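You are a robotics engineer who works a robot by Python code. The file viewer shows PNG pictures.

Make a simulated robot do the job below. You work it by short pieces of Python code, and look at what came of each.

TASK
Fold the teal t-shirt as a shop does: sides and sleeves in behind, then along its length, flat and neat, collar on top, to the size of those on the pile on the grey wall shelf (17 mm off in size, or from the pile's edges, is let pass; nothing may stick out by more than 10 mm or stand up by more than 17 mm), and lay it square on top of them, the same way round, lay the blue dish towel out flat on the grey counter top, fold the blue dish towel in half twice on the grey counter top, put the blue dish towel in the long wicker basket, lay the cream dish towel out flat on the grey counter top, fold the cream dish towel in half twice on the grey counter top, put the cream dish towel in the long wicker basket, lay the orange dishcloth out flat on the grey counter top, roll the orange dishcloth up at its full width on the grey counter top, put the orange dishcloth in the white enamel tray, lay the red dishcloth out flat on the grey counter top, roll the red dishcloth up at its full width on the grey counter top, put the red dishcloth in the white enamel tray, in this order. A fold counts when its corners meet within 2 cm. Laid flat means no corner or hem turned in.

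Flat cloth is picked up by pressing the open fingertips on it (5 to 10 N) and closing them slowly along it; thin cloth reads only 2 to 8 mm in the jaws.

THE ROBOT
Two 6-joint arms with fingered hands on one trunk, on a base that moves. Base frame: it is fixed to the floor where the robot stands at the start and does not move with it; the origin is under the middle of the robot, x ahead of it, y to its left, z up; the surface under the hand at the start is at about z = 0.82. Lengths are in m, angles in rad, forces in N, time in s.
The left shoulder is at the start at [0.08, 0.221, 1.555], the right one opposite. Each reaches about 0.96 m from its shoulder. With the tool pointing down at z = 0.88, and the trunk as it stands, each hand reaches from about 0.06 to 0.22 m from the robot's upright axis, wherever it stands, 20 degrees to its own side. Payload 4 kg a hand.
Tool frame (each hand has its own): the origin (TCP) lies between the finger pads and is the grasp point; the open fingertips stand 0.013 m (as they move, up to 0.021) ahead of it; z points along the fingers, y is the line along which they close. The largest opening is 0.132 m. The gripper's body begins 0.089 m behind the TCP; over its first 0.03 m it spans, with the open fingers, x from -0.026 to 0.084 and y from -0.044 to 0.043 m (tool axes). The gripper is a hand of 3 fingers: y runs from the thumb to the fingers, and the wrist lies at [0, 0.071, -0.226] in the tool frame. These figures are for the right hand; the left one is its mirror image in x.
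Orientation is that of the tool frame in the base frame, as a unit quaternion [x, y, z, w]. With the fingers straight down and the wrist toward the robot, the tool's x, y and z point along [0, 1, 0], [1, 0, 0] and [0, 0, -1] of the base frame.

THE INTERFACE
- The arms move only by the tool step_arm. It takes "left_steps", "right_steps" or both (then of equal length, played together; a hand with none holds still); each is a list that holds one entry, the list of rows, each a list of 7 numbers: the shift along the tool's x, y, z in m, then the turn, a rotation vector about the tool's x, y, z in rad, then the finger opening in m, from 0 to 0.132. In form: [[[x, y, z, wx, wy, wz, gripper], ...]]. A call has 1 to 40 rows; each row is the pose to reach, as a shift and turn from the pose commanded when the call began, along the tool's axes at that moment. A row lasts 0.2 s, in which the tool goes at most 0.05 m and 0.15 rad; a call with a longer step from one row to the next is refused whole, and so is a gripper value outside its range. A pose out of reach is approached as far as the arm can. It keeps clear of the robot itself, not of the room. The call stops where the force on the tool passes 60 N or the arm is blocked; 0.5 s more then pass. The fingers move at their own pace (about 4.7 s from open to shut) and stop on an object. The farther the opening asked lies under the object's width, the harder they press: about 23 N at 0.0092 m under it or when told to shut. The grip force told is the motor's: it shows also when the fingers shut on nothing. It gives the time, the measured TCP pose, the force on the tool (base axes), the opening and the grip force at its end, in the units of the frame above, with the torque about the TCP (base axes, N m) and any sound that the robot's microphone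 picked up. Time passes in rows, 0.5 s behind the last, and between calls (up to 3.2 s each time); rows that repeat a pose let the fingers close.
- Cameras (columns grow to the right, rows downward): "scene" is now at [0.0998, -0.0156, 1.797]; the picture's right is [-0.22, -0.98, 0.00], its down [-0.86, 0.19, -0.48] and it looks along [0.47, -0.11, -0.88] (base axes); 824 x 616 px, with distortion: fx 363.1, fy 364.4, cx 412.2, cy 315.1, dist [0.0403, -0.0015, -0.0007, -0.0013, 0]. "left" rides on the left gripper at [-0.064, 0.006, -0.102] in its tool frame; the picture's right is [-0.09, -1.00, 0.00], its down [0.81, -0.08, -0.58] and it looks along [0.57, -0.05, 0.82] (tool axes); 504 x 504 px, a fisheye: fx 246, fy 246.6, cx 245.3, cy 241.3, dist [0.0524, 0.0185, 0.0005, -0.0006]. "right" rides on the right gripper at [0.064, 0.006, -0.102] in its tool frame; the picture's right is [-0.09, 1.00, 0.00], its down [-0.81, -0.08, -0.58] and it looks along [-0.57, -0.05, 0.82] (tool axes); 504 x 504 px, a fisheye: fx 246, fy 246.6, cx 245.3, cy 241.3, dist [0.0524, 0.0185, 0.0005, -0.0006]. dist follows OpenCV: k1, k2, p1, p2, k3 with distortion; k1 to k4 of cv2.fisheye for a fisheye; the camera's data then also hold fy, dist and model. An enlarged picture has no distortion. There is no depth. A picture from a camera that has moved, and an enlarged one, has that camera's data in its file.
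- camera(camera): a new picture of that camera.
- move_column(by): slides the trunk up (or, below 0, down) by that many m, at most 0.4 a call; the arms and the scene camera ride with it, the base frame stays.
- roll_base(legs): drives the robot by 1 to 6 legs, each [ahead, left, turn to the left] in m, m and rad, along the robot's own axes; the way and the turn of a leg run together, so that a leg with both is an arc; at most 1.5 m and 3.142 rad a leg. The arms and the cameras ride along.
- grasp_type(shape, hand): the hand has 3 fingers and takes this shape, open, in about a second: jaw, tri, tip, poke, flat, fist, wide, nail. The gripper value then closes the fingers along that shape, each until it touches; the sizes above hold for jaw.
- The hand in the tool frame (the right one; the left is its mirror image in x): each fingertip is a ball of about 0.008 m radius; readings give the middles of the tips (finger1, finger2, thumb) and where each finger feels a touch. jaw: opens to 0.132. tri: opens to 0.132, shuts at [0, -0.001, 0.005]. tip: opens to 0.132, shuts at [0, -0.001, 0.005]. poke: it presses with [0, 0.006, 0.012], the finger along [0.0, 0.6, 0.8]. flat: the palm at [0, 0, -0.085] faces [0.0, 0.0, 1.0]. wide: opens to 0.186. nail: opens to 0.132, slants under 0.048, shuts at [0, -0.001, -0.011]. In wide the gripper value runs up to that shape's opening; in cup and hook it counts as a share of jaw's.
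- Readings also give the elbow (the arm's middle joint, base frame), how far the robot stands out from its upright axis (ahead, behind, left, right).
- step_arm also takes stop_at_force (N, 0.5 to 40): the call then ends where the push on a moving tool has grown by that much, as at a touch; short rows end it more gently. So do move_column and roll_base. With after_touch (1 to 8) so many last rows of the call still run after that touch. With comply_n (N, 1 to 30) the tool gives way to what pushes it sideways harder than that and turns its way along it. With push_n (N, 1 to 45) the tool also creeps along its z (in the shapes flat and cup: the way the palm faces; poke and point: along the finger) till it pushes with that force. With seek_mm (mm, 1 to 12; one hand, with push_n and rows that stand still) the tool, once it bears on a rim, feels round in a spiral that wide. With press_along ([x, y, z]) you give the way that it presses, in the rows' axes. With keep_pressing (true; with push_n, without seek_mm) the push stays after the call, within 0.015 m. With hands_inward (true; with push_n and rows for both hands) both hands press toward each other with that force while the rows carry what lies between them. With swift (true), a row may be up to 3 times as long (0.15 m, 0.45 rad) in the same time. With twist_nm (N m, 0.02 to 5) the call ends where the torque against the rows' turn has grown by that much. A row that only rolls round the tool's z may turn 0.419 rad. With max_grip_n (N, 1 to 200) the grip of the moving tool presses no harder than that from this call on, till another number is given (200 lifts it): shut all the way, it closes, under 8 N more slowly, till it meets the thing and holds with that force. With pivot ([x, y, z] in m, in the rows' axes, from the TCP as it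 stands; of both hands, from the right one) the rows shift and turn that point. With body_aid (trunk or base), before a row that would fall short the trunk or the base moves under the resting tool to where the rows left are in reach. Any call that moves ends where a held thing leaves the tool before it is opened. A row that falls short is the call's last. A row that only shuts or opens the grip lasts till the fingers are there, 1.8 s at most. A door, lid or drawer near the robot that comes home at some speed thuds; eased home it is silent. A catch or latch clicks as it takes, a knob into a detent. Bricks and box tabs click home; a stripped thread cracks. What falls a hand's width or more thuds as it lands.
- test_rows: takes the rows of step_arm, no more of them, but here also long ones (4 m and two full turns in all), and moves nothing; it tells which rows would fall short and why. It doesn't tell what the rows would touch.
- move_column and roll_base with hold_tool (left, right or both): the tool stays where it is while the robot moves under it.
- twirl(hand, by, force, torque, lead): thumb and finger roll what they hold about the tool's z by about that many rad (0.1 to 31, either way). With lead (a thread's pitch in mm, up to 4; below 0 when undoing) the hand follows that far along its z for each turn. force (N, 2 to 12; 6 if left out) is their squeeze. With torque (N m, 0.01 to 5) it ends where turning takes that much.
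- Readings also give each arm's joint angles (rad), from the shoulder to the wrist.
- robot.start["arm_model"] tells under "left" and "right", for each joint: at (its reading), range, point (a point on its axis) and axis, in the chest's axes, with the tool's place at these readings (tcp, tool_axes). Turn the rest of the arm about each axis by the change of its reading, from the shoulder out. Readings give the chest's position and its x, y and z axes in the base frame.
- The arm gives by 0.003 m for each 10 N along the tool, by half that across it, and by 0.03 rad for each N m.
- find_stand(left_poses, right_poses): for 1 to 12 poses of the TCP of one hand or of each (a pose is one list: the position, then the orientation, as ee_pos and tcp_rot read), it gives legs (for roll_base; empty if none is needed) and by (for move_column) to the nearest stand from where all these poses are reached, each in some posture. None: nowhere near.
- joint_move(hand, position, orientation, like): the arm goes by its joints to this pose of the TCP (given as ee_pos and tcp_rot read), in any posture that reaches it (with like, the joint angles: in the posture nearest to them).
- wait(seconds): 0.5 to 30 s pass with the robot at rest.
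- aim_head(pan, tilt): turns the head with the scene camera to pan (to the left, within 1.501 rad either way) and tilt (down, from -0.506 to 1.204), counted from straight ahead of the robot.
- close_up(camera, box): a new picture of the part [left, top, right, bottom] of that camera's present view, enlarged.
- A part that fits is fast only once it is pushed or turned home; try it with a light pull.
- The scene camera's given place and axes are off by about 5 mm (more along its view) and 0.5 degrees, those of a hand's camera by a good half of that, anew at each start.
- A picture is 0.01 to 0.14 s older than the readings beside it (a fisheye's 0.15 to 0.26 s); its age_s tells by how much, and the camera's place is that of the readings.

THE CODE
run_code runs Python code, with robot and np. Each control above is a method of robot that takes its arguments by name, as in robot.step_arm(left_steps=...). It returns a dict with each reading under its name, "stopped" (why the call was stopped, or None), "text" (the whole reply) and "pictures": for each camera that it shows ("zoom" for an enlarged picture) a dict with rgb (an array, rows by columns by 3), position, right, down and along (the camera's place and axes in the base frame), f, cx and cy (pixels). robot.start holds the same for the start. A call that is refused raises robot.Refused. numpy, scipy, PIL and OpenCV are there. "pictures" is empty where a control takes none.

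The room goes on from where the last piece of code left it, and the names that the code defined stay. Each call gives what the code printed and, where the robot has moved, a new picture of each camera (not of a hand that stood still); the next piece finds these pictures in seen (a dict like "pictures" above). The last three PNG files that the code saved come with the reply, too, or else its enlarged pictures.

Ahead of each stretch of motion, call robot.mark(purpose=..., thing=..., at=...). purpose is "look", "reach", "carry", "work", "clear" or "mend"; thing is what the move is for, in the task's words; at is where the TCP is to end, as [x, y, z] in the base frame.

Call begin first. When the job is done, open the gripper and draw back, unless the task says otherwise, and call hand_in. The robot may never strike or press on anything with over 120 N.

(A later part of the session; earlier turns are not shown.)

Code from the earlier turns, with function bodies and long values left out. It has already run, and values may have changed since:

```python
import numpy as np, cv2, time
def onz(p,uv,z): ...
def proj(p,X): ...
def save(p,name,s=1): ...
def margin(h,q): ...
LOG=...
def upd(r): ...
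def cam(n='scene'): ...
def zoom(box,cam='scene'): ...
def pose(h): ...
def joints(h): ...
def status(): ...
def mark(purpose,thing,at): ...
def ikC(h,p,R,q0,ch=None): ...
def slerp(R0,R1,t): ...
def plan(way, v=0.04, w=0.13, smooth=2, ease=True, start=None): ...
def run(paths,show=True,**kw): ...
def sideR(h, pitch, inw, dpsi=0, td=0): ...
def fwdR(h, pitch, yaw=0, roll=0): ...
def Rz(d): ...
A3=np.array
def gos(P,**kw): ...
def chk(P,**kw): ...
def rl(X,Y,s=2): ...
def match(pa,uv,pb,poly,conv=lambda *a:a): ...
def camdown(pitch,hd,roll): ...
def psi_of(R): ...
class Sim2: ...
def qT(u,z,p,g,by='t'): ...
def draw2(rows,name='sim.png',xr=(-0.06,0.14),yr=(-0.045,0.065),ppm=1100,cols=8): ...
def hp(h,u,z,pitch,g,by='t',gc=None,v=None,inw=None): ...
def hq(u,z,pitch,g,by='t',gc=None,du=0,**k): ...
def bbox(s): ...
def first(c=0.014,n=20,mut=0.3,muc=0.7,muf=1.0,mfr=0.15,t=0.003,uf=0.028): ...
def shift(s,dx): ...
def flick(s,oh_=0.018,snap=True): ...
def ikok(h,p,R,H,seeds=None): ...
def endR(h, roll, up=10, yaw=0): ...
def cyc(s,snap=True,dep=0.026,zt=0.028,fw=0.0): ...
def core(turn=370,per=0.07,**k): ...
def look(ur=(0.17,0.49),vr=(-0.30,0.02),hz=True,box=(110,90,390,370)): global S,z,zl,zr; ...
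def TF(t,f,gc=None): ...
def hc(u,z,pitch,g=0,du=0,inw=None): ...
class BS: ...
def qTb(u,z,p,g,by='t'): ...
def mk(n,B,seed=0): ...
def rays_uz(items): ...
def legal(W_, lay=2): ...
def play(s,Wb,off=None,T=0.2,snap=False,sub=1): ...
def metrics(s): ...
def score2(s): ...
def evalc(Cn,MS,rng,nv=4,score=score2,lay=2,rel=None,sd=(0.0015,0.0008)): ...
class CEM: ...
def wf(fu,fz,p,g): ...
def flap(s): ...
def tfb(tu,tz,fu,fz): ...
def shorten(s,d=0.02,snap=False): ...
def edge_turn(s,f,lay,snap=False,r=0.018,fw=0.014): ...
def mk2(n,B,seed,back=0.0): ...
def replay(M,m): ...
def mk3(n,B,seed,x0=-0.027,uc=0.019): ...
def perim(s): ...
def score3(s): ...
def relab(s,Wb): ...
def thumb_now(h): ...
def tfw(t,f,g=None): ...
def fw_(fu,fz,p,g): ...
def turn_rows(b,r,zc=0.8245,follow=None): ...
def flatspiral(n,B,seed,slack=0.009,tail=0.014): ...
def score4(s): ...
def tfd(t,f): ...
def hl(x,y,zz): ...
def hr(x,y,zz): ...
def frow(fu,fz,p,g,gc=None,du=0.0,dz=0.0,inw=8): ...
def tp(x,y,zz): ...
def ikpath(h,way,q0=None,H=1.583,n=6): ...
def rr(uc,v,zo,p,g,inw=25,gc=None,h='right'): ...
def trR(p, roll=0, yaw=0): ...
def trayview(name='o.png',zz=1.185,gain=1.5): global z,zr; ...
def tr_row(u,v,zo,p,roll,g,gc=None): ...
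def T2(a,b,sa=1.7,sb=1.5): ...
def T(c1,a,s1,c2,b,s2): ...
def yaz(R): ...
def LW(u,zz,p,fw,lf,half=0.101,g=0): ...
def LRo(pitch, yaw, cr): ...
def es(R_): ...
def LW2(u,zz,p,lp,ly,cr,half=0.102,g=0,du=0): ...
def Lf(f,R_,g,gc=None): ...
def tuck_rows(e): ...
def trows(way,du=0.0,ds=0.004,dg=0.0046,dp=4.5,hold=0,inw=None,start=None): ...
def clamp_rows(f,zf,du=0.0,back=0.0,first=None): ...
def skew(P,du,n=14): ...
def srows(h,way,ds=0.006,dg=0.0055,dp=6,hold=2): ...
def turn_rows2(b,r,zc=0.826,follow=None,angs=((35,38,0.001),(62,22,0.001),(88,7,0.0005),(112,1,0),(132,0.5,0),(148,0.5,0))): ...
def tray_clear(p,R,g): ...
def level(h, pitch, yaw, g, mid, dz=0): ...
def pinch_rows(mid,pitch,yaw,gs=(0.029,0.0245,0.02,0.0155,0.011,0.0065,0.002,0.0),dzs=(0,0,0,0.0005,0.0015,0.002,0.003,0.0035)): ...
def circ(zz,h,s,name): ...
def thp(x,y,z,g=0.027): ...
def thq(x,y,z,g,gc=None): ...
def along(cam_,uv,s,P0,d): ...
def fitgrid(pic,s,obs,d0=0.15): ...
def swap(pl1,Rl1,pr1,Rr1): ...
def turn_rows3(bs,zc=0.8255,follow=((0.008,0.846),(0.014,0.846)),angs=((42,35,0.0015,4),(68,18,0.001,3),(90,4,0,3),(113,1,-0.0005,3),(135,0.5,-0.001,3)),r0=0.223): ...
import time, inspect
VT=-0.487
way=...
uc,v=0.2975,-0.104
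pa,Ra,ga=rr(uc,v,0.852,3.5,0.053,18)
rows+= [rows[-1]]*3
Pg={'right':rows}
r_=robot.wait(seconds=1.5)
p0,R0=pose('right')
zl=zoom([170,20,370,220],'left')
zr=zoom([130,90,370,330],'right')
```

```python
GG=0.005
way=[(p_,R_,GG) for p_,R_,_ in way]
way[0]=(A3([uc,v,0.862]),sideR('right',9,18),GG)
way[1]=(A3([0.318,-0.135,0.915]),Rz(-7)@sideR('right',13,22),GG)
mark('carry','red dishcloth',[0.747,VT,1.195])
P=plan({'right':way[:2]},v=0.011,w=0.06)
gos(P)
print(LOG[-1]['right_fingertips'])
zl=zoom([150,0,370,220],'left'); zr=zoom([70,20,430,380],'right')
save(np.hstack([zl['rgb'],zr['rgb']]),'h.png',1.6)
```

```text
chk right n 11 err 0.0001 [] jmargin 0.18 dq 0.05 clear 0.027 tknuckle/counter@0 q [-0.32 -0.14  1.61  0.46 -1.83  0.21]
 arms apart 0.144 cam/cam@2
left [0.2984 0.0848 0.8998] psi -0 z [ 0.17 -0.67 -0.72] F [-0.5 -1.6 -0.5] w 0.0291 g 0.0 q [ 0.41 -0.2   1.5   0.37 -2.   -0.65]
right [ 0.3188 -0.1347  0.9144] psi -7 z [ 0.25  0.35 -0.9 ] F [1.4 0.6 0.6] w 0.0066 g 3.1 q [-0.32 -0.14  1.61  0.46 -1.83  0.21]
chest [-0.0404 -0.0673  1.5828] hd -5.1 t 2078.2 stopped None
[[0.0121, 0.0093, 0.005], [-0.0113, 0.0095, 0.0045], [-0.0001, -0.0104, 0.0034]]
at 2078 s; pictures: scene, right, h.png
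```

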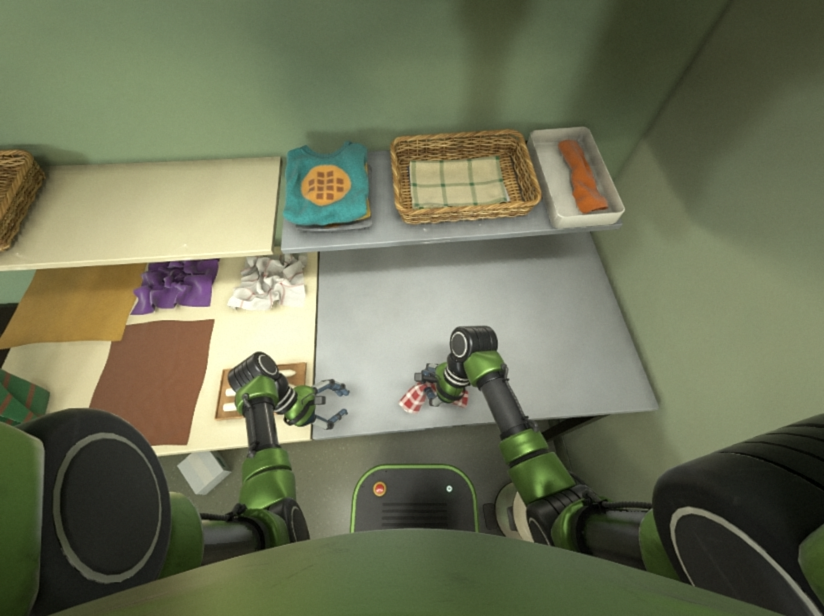

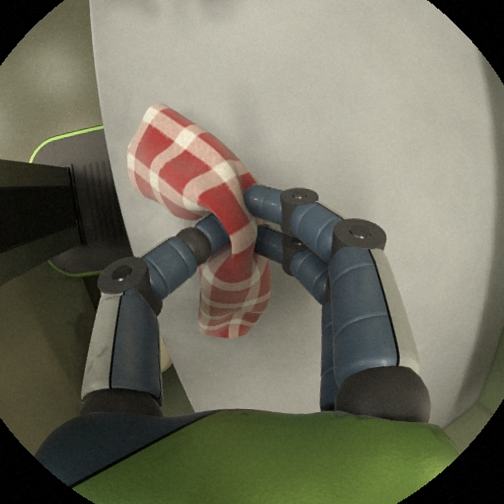

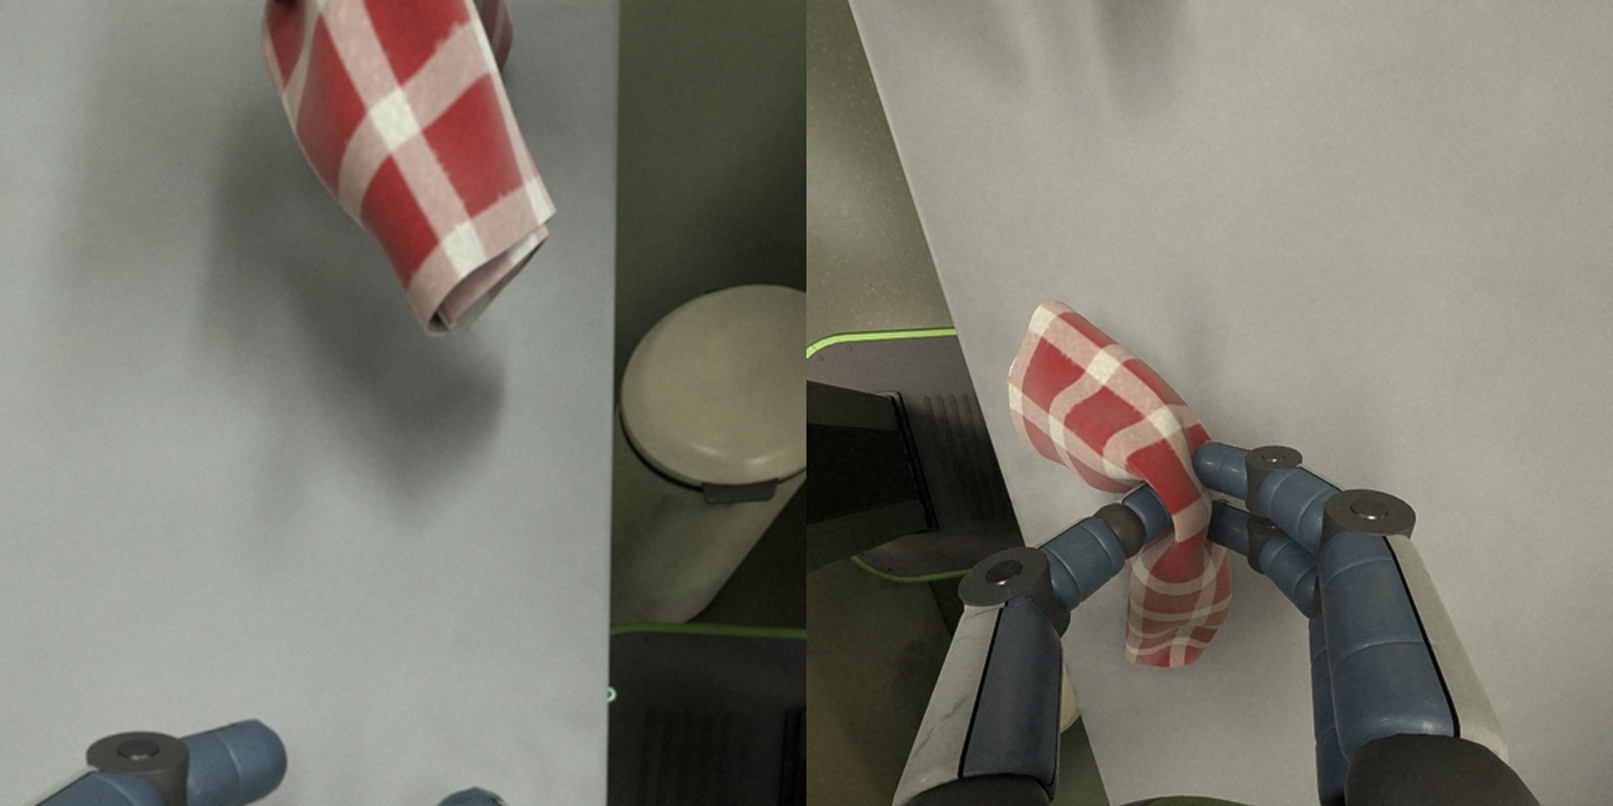

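```python
w2=[(A3([0.385,-0.26,1.035]),Rz(-45)@sideR('right',14,39),GG),
(A3([0.42,-0.385,1.19]),fwdR('right',57,20),GG),
(A3([0.45,-0.455,1.31]),trR(60,0,5),GG)]
P=plan({'right':w2},v=0.026,w=0.09)
print(len(P['right']))
gos(P)
print(LOG[-1]['right_fingertips'])
zr=zoom([70,20,430,380],'right'); 
S=cam('scene'); pc=proj(S,pose('right')[0]); print(pc)
z=zoom([int(pc[0])-75,int(pc[1])-75,int(pc[0])+75,int(pc[1])+75],'scene')
save(z['rgb'],'s.png',1.3); save(zr['rgb'],'h.png',1.6)
```

```text
23
 chk right n 23 err 0.0001 [] jmargin 0.01 dq 0.07 clear 0.100 tknuckle/counter@0 q [ 0.7   0.1   2.23  1.33 -1.89  1.06]
 arms apart 0.183 cam/cam@0
left [0.2983 0.0843 0.9   ] psi -0 z [ 0.17 -0.67 -0.72] F [-0.5 -1.6 -0.3] w 0.0291 g 0.0 q [ 0.41 -0.2   1.5   0.37 -2.   -0.65]
right [ 0.4473 -0.4553  1.3106] psi -85 z [ 0.86  0.07 -0.5 ] F [-0.7  2.2 -1.4] w 0.0062 g 2.5 q [ 0.71  0.09  2.26  1.33 -1.9   1.07]
chest [-0.0402 -0.0684  1.5828] hd -5.1 t 2084.1 stopped None
[[0.0121, 0.0093, 0.005], [-0.0113, 0.0095, 0.0045], [-0.0001, -0.0104, 0.0034]]
[606.4962 234.2265]
at 2084 s; pictures: scene, right, s.png, h.png
```

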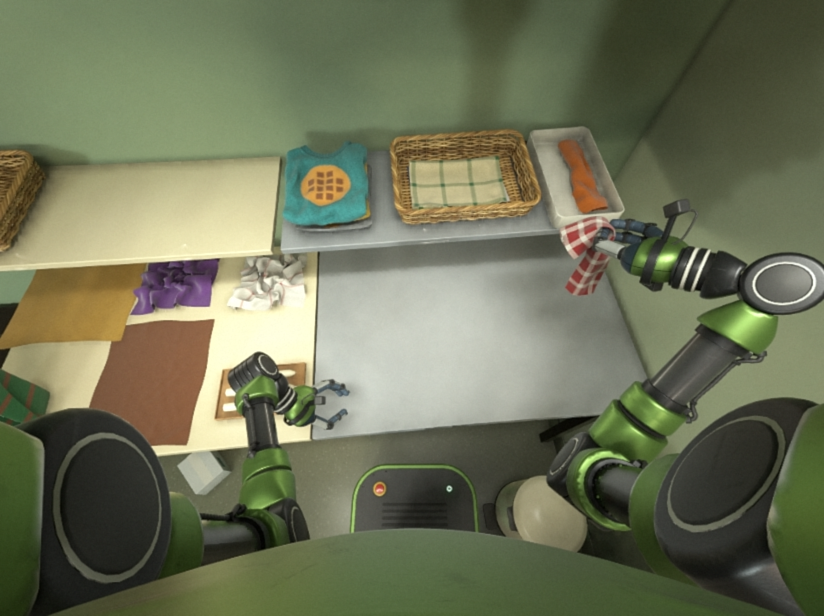

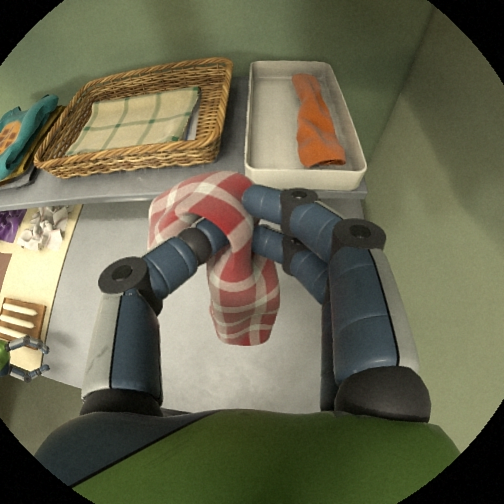

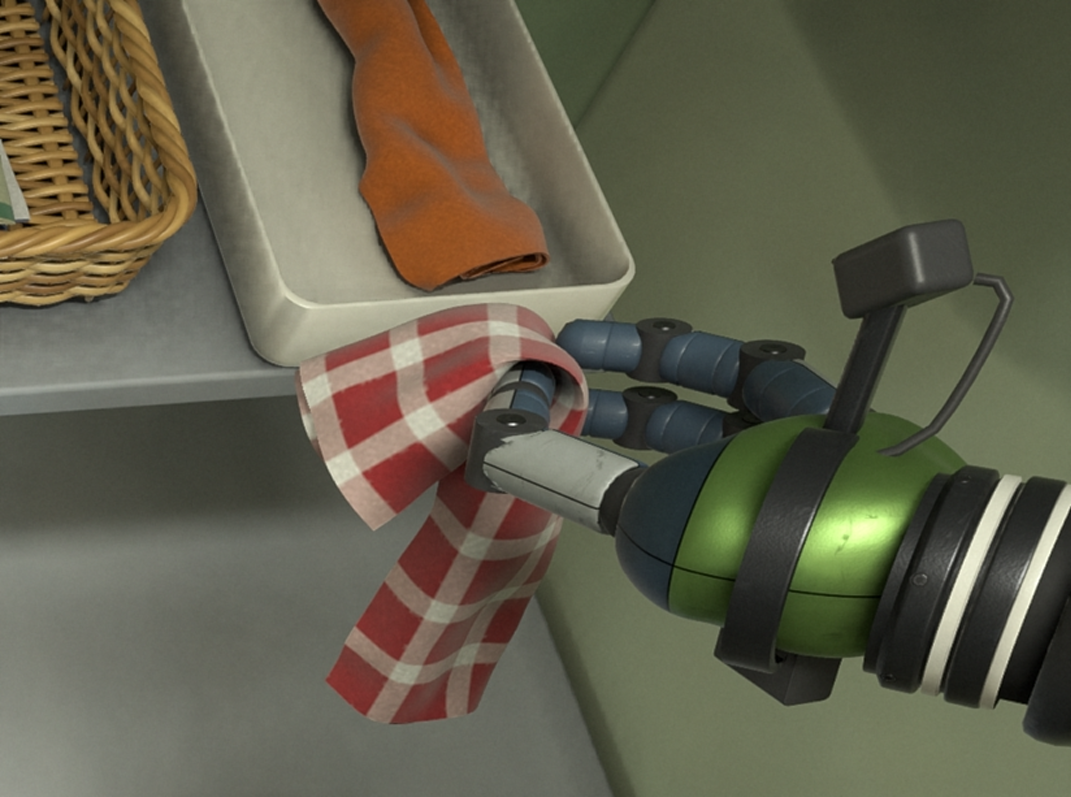

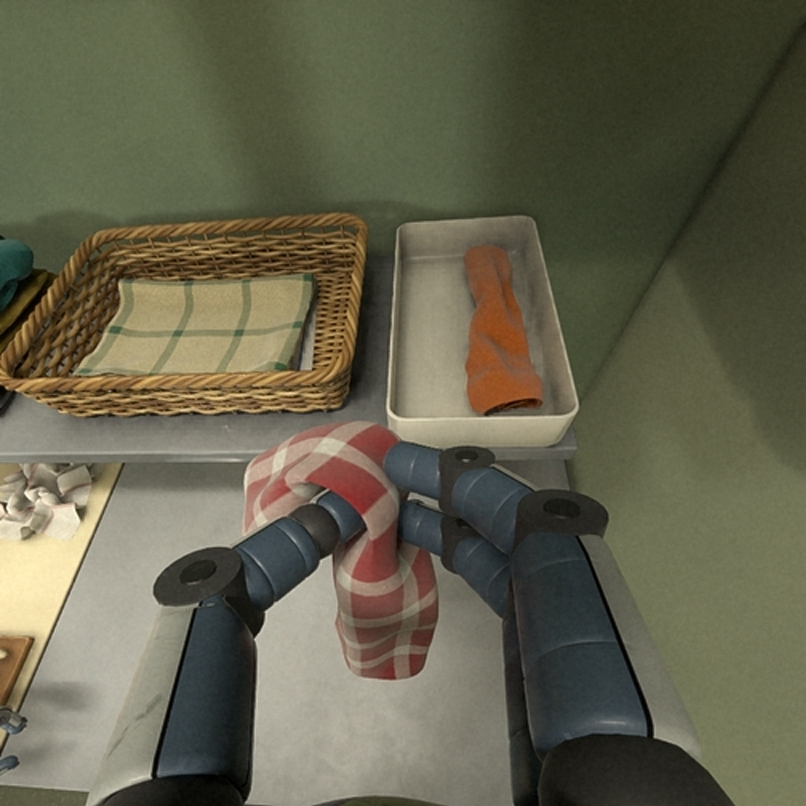

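```python
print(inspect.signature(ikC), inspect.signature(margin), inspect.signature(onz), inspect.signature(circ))
p0,R0=pose('right')
def rayat(zc,uv,s,dist,c):
    a=A3(onz(zc,A3(uv)/s,1.0)); b=A3(onz(zc,A3(uv)/s,1.4))
    d=(a-b)/np.linalg.norm(a-b); t=(c-b)@d; h2=dist**2-np.sum((b+t*d-c)**2)
    if h2<0: return [b+t*d]
    return [b+(t+sg*np.sqrt(h2))*d for sg in (-1,1)]
for nm,uv,dist in (('A',(300,375),0.09),('B',(378,528),0.09),('longL',(327,682),0.14),('longR',(470,712),0.14)):
    print(nm,[np.round(q-p0,3).tolist() for q in rayat(z,uv,1.3,dist,p0)])
for roll in (-10,-20,-30):
    w3=[(A3([0.50,-0.48,1.365]),trR(57,roll*0.25,2),GG),(A3([0.565,-0.492,1.385]),trR(53,roll*0.5),GG),(A3([0.628,-0.492,1.365]),trR(47,roll*0.75),GG),(A3([0.656,-0.492,1.333]),trR(43,roll),GG),
    (A3([0.659,-0.492,1.305]),trR(42,roll),GG),(A3([0.684,-0.492,1.281]),trR(38,roll),GG),(A3([0.716,-0.492,1.25]),trR(32,roll),GG),(A3([0.734,-0.492,1.221]),trR(28,roll),GG),(A3([0.747,-0.492,1.195]),trR(26,roll),GG)]
    P=plan({'right':w3},v=0.02,w=0.09); print(roll,chk(P), tray_clear(*w3[-1]))
```

```text
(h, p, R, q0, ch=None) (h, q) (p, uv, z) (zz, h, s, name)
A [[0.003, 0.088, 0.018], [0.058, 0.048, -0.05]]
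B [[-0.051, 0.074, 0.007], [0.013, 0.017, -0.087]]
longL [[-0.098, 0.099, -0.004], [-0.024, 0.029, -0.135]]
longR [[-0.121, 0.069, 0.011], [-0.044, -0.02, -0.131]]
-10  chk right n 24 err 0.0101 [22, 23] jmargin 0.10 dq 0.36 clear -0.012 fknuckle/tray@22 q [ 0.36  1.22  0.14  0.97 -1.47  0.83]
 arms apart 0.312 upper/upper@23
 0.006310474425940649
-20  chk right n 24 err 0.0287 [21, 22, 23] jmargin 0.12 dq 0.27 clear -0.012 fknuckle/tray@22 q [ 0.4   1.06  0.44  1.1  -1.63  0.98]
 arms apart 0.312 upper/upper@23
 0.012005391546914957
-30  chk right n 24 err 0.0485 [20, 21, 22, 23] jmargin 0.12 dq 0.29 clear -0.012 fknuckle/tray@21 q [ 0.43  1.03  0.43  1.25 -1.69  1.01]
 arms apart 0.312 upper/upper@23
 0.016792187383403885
at 2084 s; pictures: none, as the robot has not moved
```

```python
q0=A3(joints('right'))
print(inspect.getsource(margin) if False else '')
def tryp(p,R):
    P=plan({'right':[(A3([0.60,-0.49,1.36]),trR(48,-10,0),GG),(p,R,GG)]},v=0.04,w=0.13)
    s=chk(P); 
    return float(s.split('err ')[1].split(' ')[0]), s.split('q [')[1].split(']')[0]
for U_ in (0.735,0.745):
  for pitch in (26,32):
    for roll in (-12,-20,-28):
        print(U_,pitch,roll,[(yaw,tryp(A3([U_,-0.492,1.198]),trR(pitch,roll,yaw))[0],round(float(tray_clear(A3([U_,-0.492,1.198]),trR(pitch,roll,yaw),0.008)),3)) for yaw in (0,-10,-20)])
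```

```text
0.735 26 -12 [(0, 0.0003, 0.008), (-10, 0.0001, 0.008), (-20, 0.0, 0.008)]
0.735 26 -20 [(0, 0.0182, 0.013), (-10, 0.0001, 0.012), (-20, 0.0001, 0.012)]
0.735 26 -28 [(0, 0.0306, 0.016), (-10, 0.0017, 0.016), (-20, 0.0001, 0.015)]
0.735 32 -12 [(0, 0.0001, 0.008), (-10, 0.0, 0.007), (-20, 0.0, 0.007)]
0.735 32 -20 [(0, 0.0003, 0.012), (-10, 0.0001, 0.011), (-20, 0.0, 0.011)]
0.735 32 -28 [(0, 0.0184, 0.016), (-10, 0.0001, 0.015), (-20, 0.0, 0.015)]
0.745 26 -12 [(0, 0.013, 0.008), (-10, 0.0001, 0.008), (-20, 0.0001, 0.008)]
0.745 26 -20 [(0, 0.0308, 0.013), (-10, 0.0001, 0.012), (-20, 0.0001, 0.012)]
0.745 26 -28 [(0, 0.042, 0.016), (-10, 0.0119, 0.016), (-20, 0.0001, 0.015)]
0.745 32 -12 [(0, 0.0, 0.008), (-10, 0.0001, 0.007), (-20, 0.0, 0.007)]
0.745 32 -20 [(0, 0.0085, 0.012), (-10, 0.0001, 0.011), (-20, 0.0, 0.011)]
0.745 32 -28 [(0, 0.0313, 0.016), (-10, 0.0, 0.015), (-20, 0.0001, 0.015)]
at 2084 s; pictures: none, as the robot has not moved
```

```python
w3=[(A3([0.50,-0.478,1.365]),trR(57,-5,2),GG),(A3([0.568,-0.492,1.385]),trR(52,-10,-2),GG),(A3([0.63,-0.494,1.368]),trR(46,-15,-6),GG),(A3([0.658,-0.494,1.335]),trR(41,-19,-9),GG)]
P=plan({'right':w3},v=0.022,w=0.08)
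gos(P)
def tv():
    global z,zr,S
    zr=zoom([70,20,430,380],'right')
    z=zoom([500,95,650,245],'scene')
    save(np.clip(z['rgb'].astype(float)*1.2,0,255).astype(np.uint8),'s.png',1.3); save(np.clip(zr['rgb'].astype(float)*1.2,0,255).astype(np.uint8),'h.png',1.6)
tv()
```

```text
chk right n 14 err 0.0001 [] jmargin 0.12 dq 0.08 clear 0.103 fknuckle/tray@13 q [ 0.47  0.66  1.52  1.2  -1.64  1.47]
 arms apart 0.312 upper/upper@13
left [0.2983 0.0841 0.9   ] psi -0 z [ 0.17 -0.67 -0.72] F [-0.5 -1.7 -0.5] w 0.0291 g 0.2 q [ 0.41 -0.2   1.5   0.37 -2.   -0.65]
right [ 0.6588 -0.4937  1.3362] psi -99 z [ 0.69  0.14 -0.71] F [-0.1  1.2 -0.8] w 0.0062 g 2.8 q [ 0.47  0.65  1.54  1.2  -1.64  1.48]
chest [-0.0388 -0.0689  1.5828] hd -5.1 t 2088.2 stopped None
at 2088 s; pictures: scene, right, s.png, h.png
```

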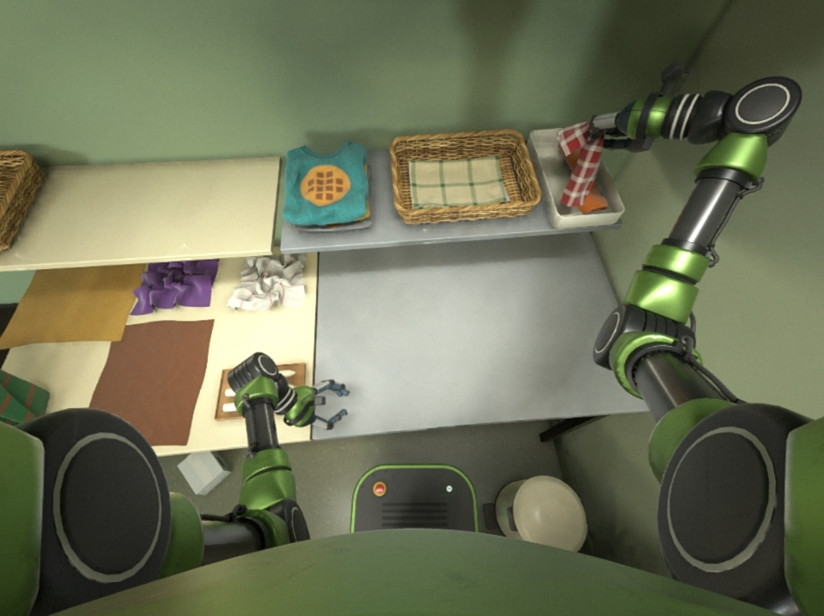

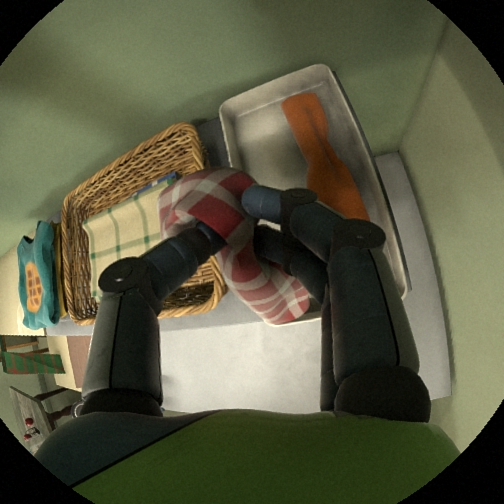

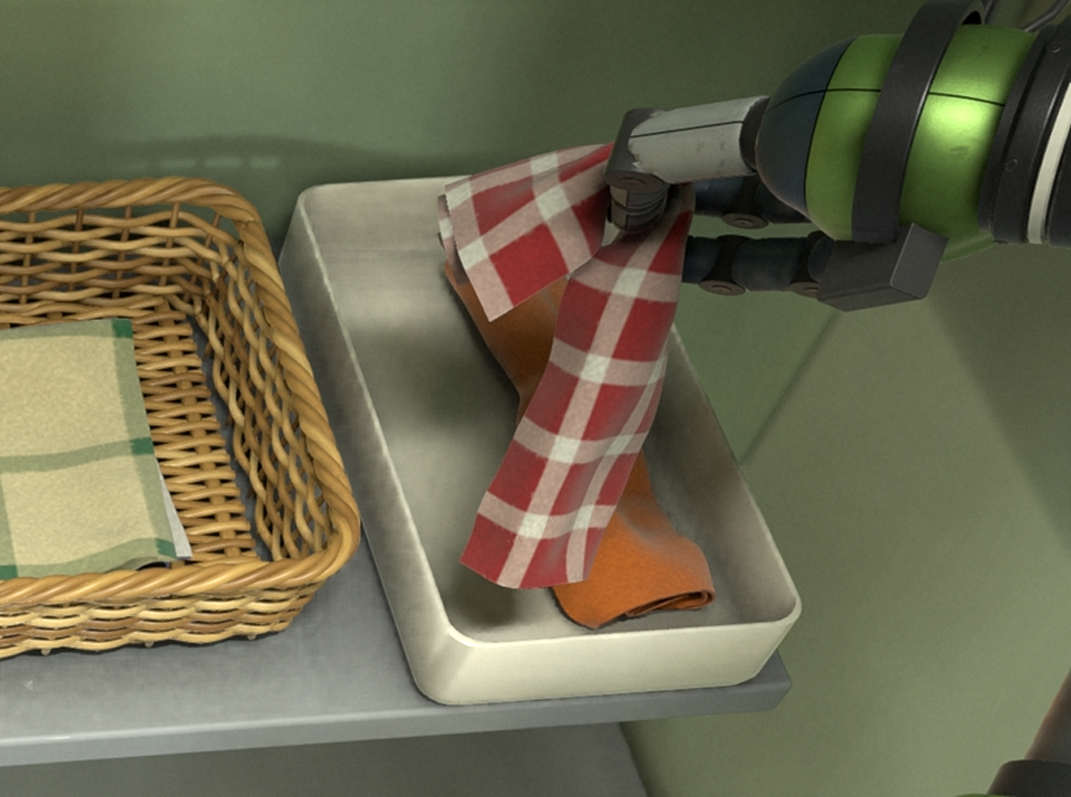

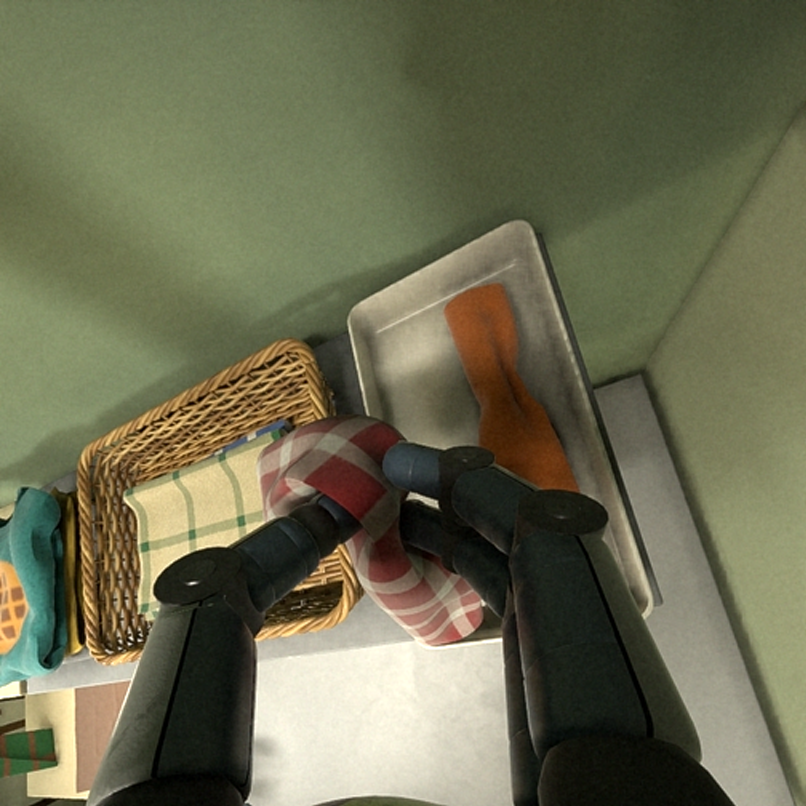

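```python
p0,R0=pose('right')
for nm,uv,dist in (('A',(447,187),0.088),('B',(490,320),0.088),('longL',(462,560),0.14),('longR',(583,580),0.14)):
    print(nm,[np.round(q-p0,3).tolist() for q in rayat(z,uv,1.3,dist,p0)])
print(T(z,(583,580),1.3,zr,(483,622),1.6))
print(T(z,(510,587),1.3,zr,(440,645),1.6))
```

```text
A [[0.002, 0.085, 0.023], [0.068, 0.049, -0.027]]
B [[-0.045, 0.076, 0.005], [0.045, 0.021, -0.073]]
longL [[-0.101, 0.081, -0.053], [-0.026, 0.03, -0.134]]
longR [[-0.125, 0.047, -0.042], [-0.043, -0.016, -0.132]]
[ 0.5981 -0.4964  1.2232] 0.0008
[ 0.5981 -0.4964  1.2232]
[ 0.5919 -0.4645  1.2274] 0.0069
[ 0.5919 -0.4645  1.2274]
at 2088 s; pictures: none, as the robot has not moved
```

```python
def tryp(p,R):
    P=plan({'right':[(p,R,GG)]},v=0.03,w=0.1)
    s=chk(P); 
    return float(s.split('err ')[1].split(' ')[0]), float(s.split('jmargin ')[1].split(' ')[0])
for pos in ([0.685,-0.495,1.283],[0.712,-0.495,1.252],[0.738,-0.492,1.198]):
  print(pos)
  for pitch in (14,20,26):
    for roll in (-20,-30):
        print('  ',pitch,roll,[(yaw,)+tryp(A3(pos),trR(pitch,roll,yaw)) for yaw in (-10,-20,-30)])
```

```text
[0.685, -0.495, 1.283]
   14 -20 [(-10, 0.0, 0.2), (-20, 0.0, 0.31), (-30, 0.0001, 0.37)]
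   14 -30 [(-10, 0.0001, 0.22), (-20, 0.0, 0.34), (-30, 0.0001, 0.38)]
   20 -20 [(-10, 0.0, 0.25), (-20, 0.0, 0.36), (-30, 0.0001, 0.38)]
   20 -30 [(-10, 0.0, 0.27), (-20, 0.0, 0.37), (-30, 0.0, 0.38)]
   26 -20 [(-10, 0.0, 0.3), (-20, 0.0, 0.38), (-30, 0.0001, 0.38)]
   26 -30 [(-10, 0.0, 0.33), (-20, 0.0001, 0.38), (-30, 0.0, 0.38)]
[0.712, -0.495, 1.252]
   14 -20 [(-10, 0.0, 0.29), (-20, 0.0, 0.36), (-30, 0.0, 0.38)]
   14 -30 [(-10, 0.0094, 0.18), (-20, 0.0001, 0.37), (-30, 0.0, 0.38)]
   20 -20 [(-10, 0.0001, 0.32), (-20, 0.0, 0.37), (-30, 0.0, 0.38)]
   20 -30 [(-10, 0.0001, 0.33), (-20, 0.0, 0.38), (-30, 0.0, 0.38)]
   26 -20 [(-10, 0.0, 0.36), (-20, 0.0, 0.38), (-30, 0.0, 0.39)]
   26 -30 [(-10, 0.0001, 0.37), (-20, 0.0, 0.38), (-30, 0.0001, 0.39)]
[0.738, -0.492, 1.198]
   14 -20 [(-10, 0.0294, 0.35), (-20, 0.0024, 0.15), (-30, 0.0001, 0.38)]
   14 -30 [(-10, 0.0484, 0.05), (-20, 0.0188, 0.02), (-30, 0.0001, 0.38)]
   20 -20 [(-10, 0.0081, 0.18), (-20, 0.0001, 0.38), (-30, 0.0, 0.38)]
   20 -30 [(-10, 0.0261, 0.37), (-20, 0.0, 0.38), (-30, 0.0, 0.39)]
   26 -20 [(-10, 0.0001, 0.37), (-20, 0.0, 0.38), (-30, 0.0, 0.39)]
   26 -30 [(-10, 0.0077, 0.27), (-20, 0.0, 0.38), (-30, 0.0, 0.39)]
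at 2088 s; pictures: none, as the robot has not moved
```

```python
w4=[(A3([0.663,-0.492,1.307]),trR(38,-20,-10),GG),(A3([0.677,-0.493,1.289]),trR(29,-23,-14),GG),(A3([0.695,-0.496,1.271]),trR(20,-26,-18),GG)]
P=plan({'right':w4},v=0.011,w=0.06)
gos(P)
tv()
p0,R0=pose('right')
```

```text
chk right n 10 err 0.0001 [] jmargin 0.37 dq 0.10 clear 0.041 fknuckle/tray@9 q [ 0.44  0.85  1.03  1.19 -1.62  1.54]
 arms apart 0.312 upper/upper@9
left [0.2983 0.084  0.9   ] psi -0 z [ 0.17 -0.67 -0.72] F [-0.4 -1.8 -0.4] w 0.0291 g 0.0 q [ 0.42 -0.2   1.5   0.37 -2.   -0.65]
right [ 0.6943 -0.4952  1.2715] psi -108 z [ 0.45  0.29 -0.84] F [1.1 1.5 0.2] w 0.0062 g 3.5 q [ 0.44  0.84  1.05  1.2  -1.63  1.56]
chest [-0.0384 -0.0691  1.5828] hd -5.1 t 2090.6 stopped None
at 2091 s; pictures: scene, right, s.png, h.png
```

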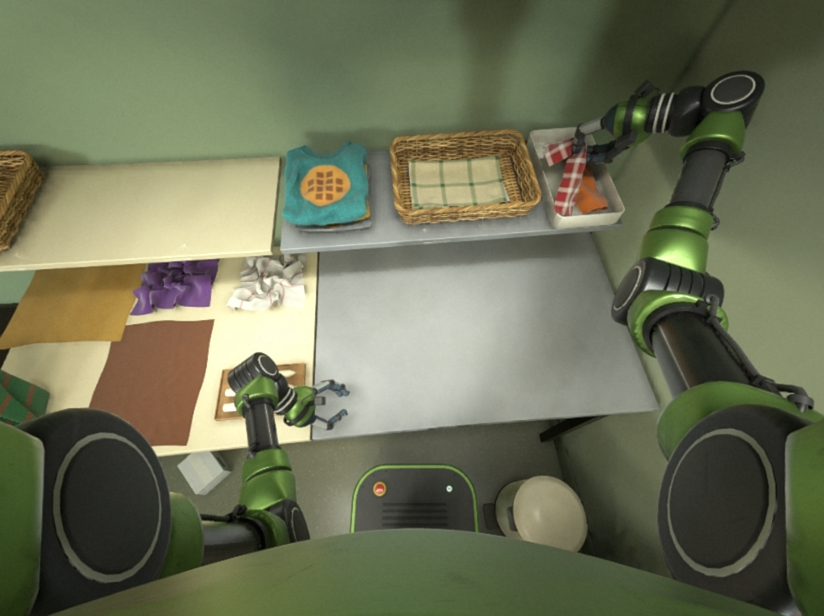

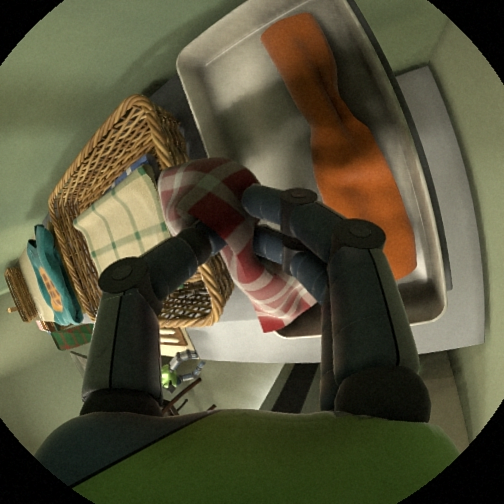

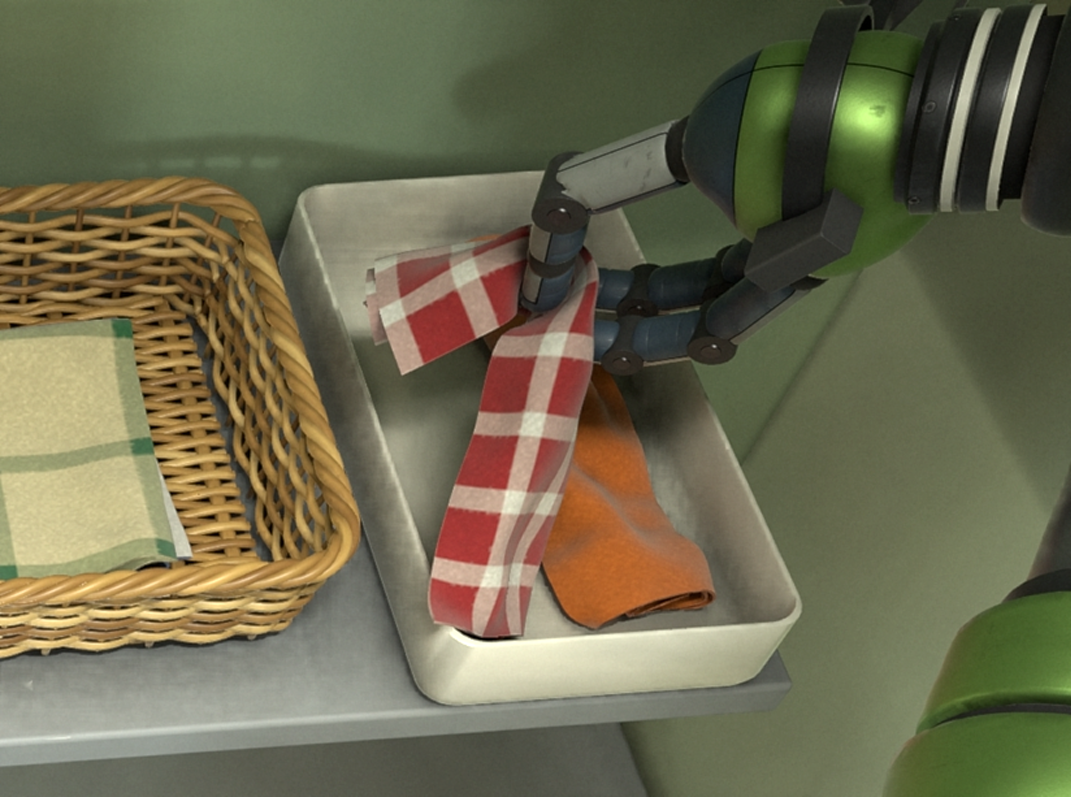

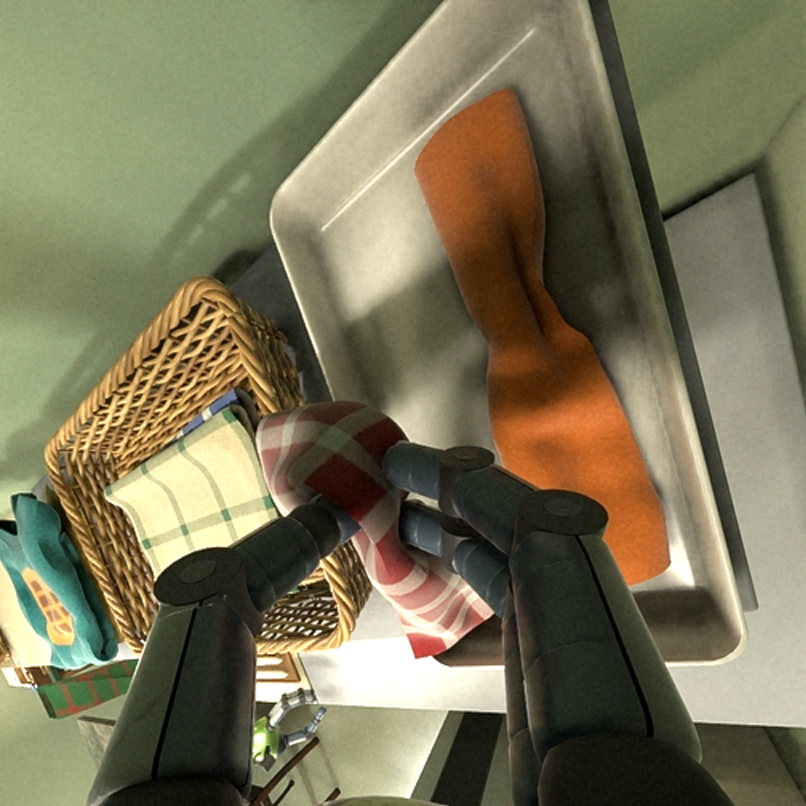

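```python
for nm,uv,dists in (('A',(375,265),(0.08,0.09)),('A2',(365,302),(0.08,0.09)),('B',(402,373),(0.07,0.085)),('longL',(433,622),(0.135,)),('longR',(523,635),(0.135,))):
    for dist in dists:
        print(nm,dist,np.round(rayat(z,uv,1.3,dist,p0)[-1],3).tolist())
T(z,(433,622),1.3,zr,(417,658),1.6)
T(z,(400,257),1.3,zr,(258,425),1.6)
z2=zoom([545,130,595,180],'scene'); save(np.clip(z2['rgb'].astype(float)*1.3,0,255).astype(np.uint8),'s.png',1.2)
zr2=zoom([150,140,330,340],'right'); save(np.clip(zr2['rgb'].astype(float)*1.7,0,255).astype(np.uint8),'h.png',1.8)
```

```text
A 0.08 [0.748, -0.438, 1.257]
A 0.09 [0.765, -0.447, 1.244]
A2 0.08 [0.741, -0.436, 1.245]
A2 0.09 [0.757, -0.444, 1.232]
B 0.07 [0.723, -0.455, 1.222]
B 0.085 [0.74, -0.464, 1.207]
longL 0.135 [0.65, -0.476, 1.145]
longR 0.135 [0.633, -0.51, 1.152]
[ 0.5953 -0.439   1.2078] 0.0005
[ 0.7432 -0.4452  1.2645] 0.0013
at 2091 s; pictures: s.png, h.png
```

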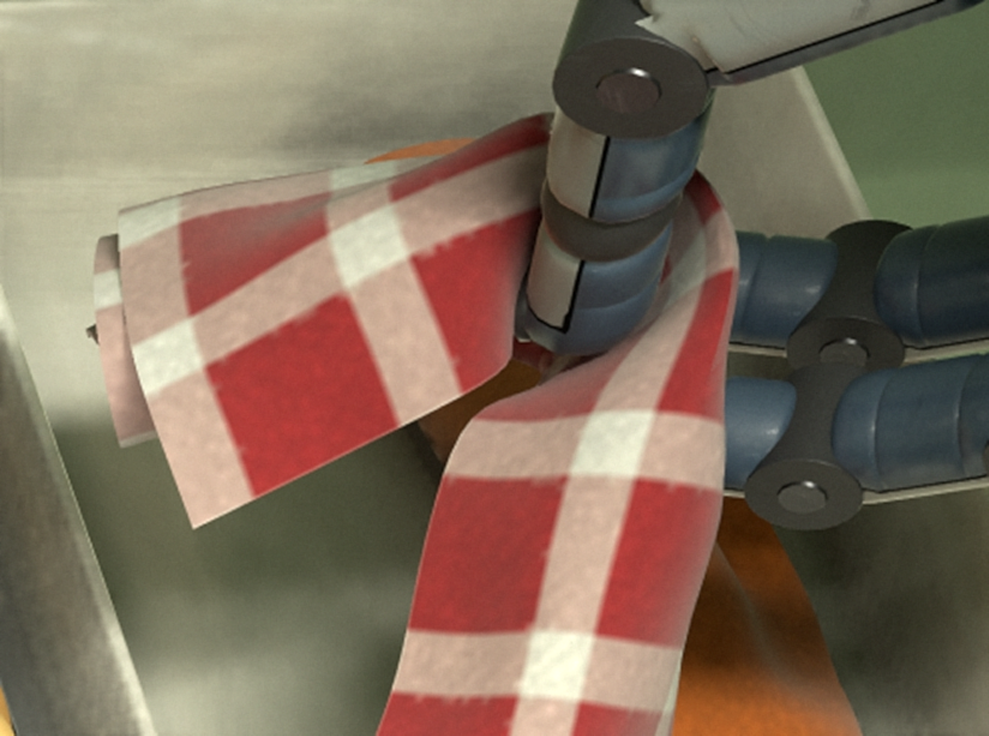

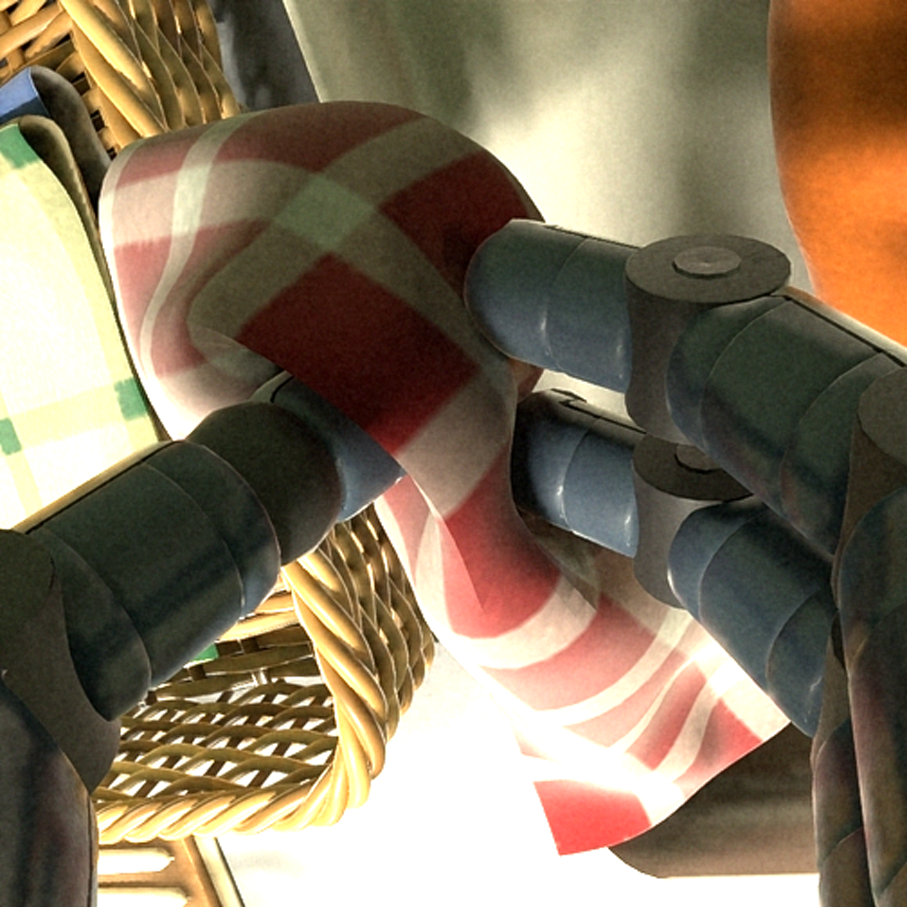

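```python
w5=[(A3([0.712,-0.51,1.264]),trR(21,-15,-23),GG),(A3([0.733,-0.517,1.245]),trR(22,-5,-30),GG)]
P=plan({'right':w5},v=0.009,w=0.05)
print([round(float(tray_clear(*r_)),3) for r_ in P['right']])
gos(P)
def tv2():
    global z,zr,p0,R0
    p0,R0=pose('right')
    zr=zoom([70,20,430,380],'right')
    z=zoom([520,110,640,230],'scene')
    save(np.clip(z['rgb'].astype(float)*1.25,0,255).astype(np.uint8),'s.png',1.3); save(np.clip(zr['rgb'].astype(float)*1.4,0,255).astype(np.uint8),'h.png',1.8)
tv2()
```

```text
[0.06, 0.061, 0.063, 0.063, 0.063, 0.063, 0.061, 0.059, 0.057, 0.056, 0.055]
 chk right n 11 err 0.0000 [] jmargin 0.39 dq 0.05 clear 0.035 fknuckle/tray@10 q [ 0.32  0.88  1.01  0.73 -1.43  1.63]
 arms apart 0.312 upper/upper@10
left [0.2982 0.0842 0.9   ] psi -0 z [ 0.17 -0.67 -0.72] F [-0.5 -1.7 -0.5] w 0.0291 g 0.1 q [ 0.42 -0.2   1.5   0.37 -2.   -0.65]
right [ 0.7328 -0.5171  1.2444] psi -120 z [ 0.36 -0.12 -0.92] F [-0.8  0.8 -1.2] w 0.0062 g 3.0 q [ 0.32  0.87  1.03  0.73 -1.44  1.65]
chest [-0.0383 -0.0688  1.5828] hd -5.1 t 2093.9 stopped None
at 2094 s; pictures: scene, right, s.png, h.png
```

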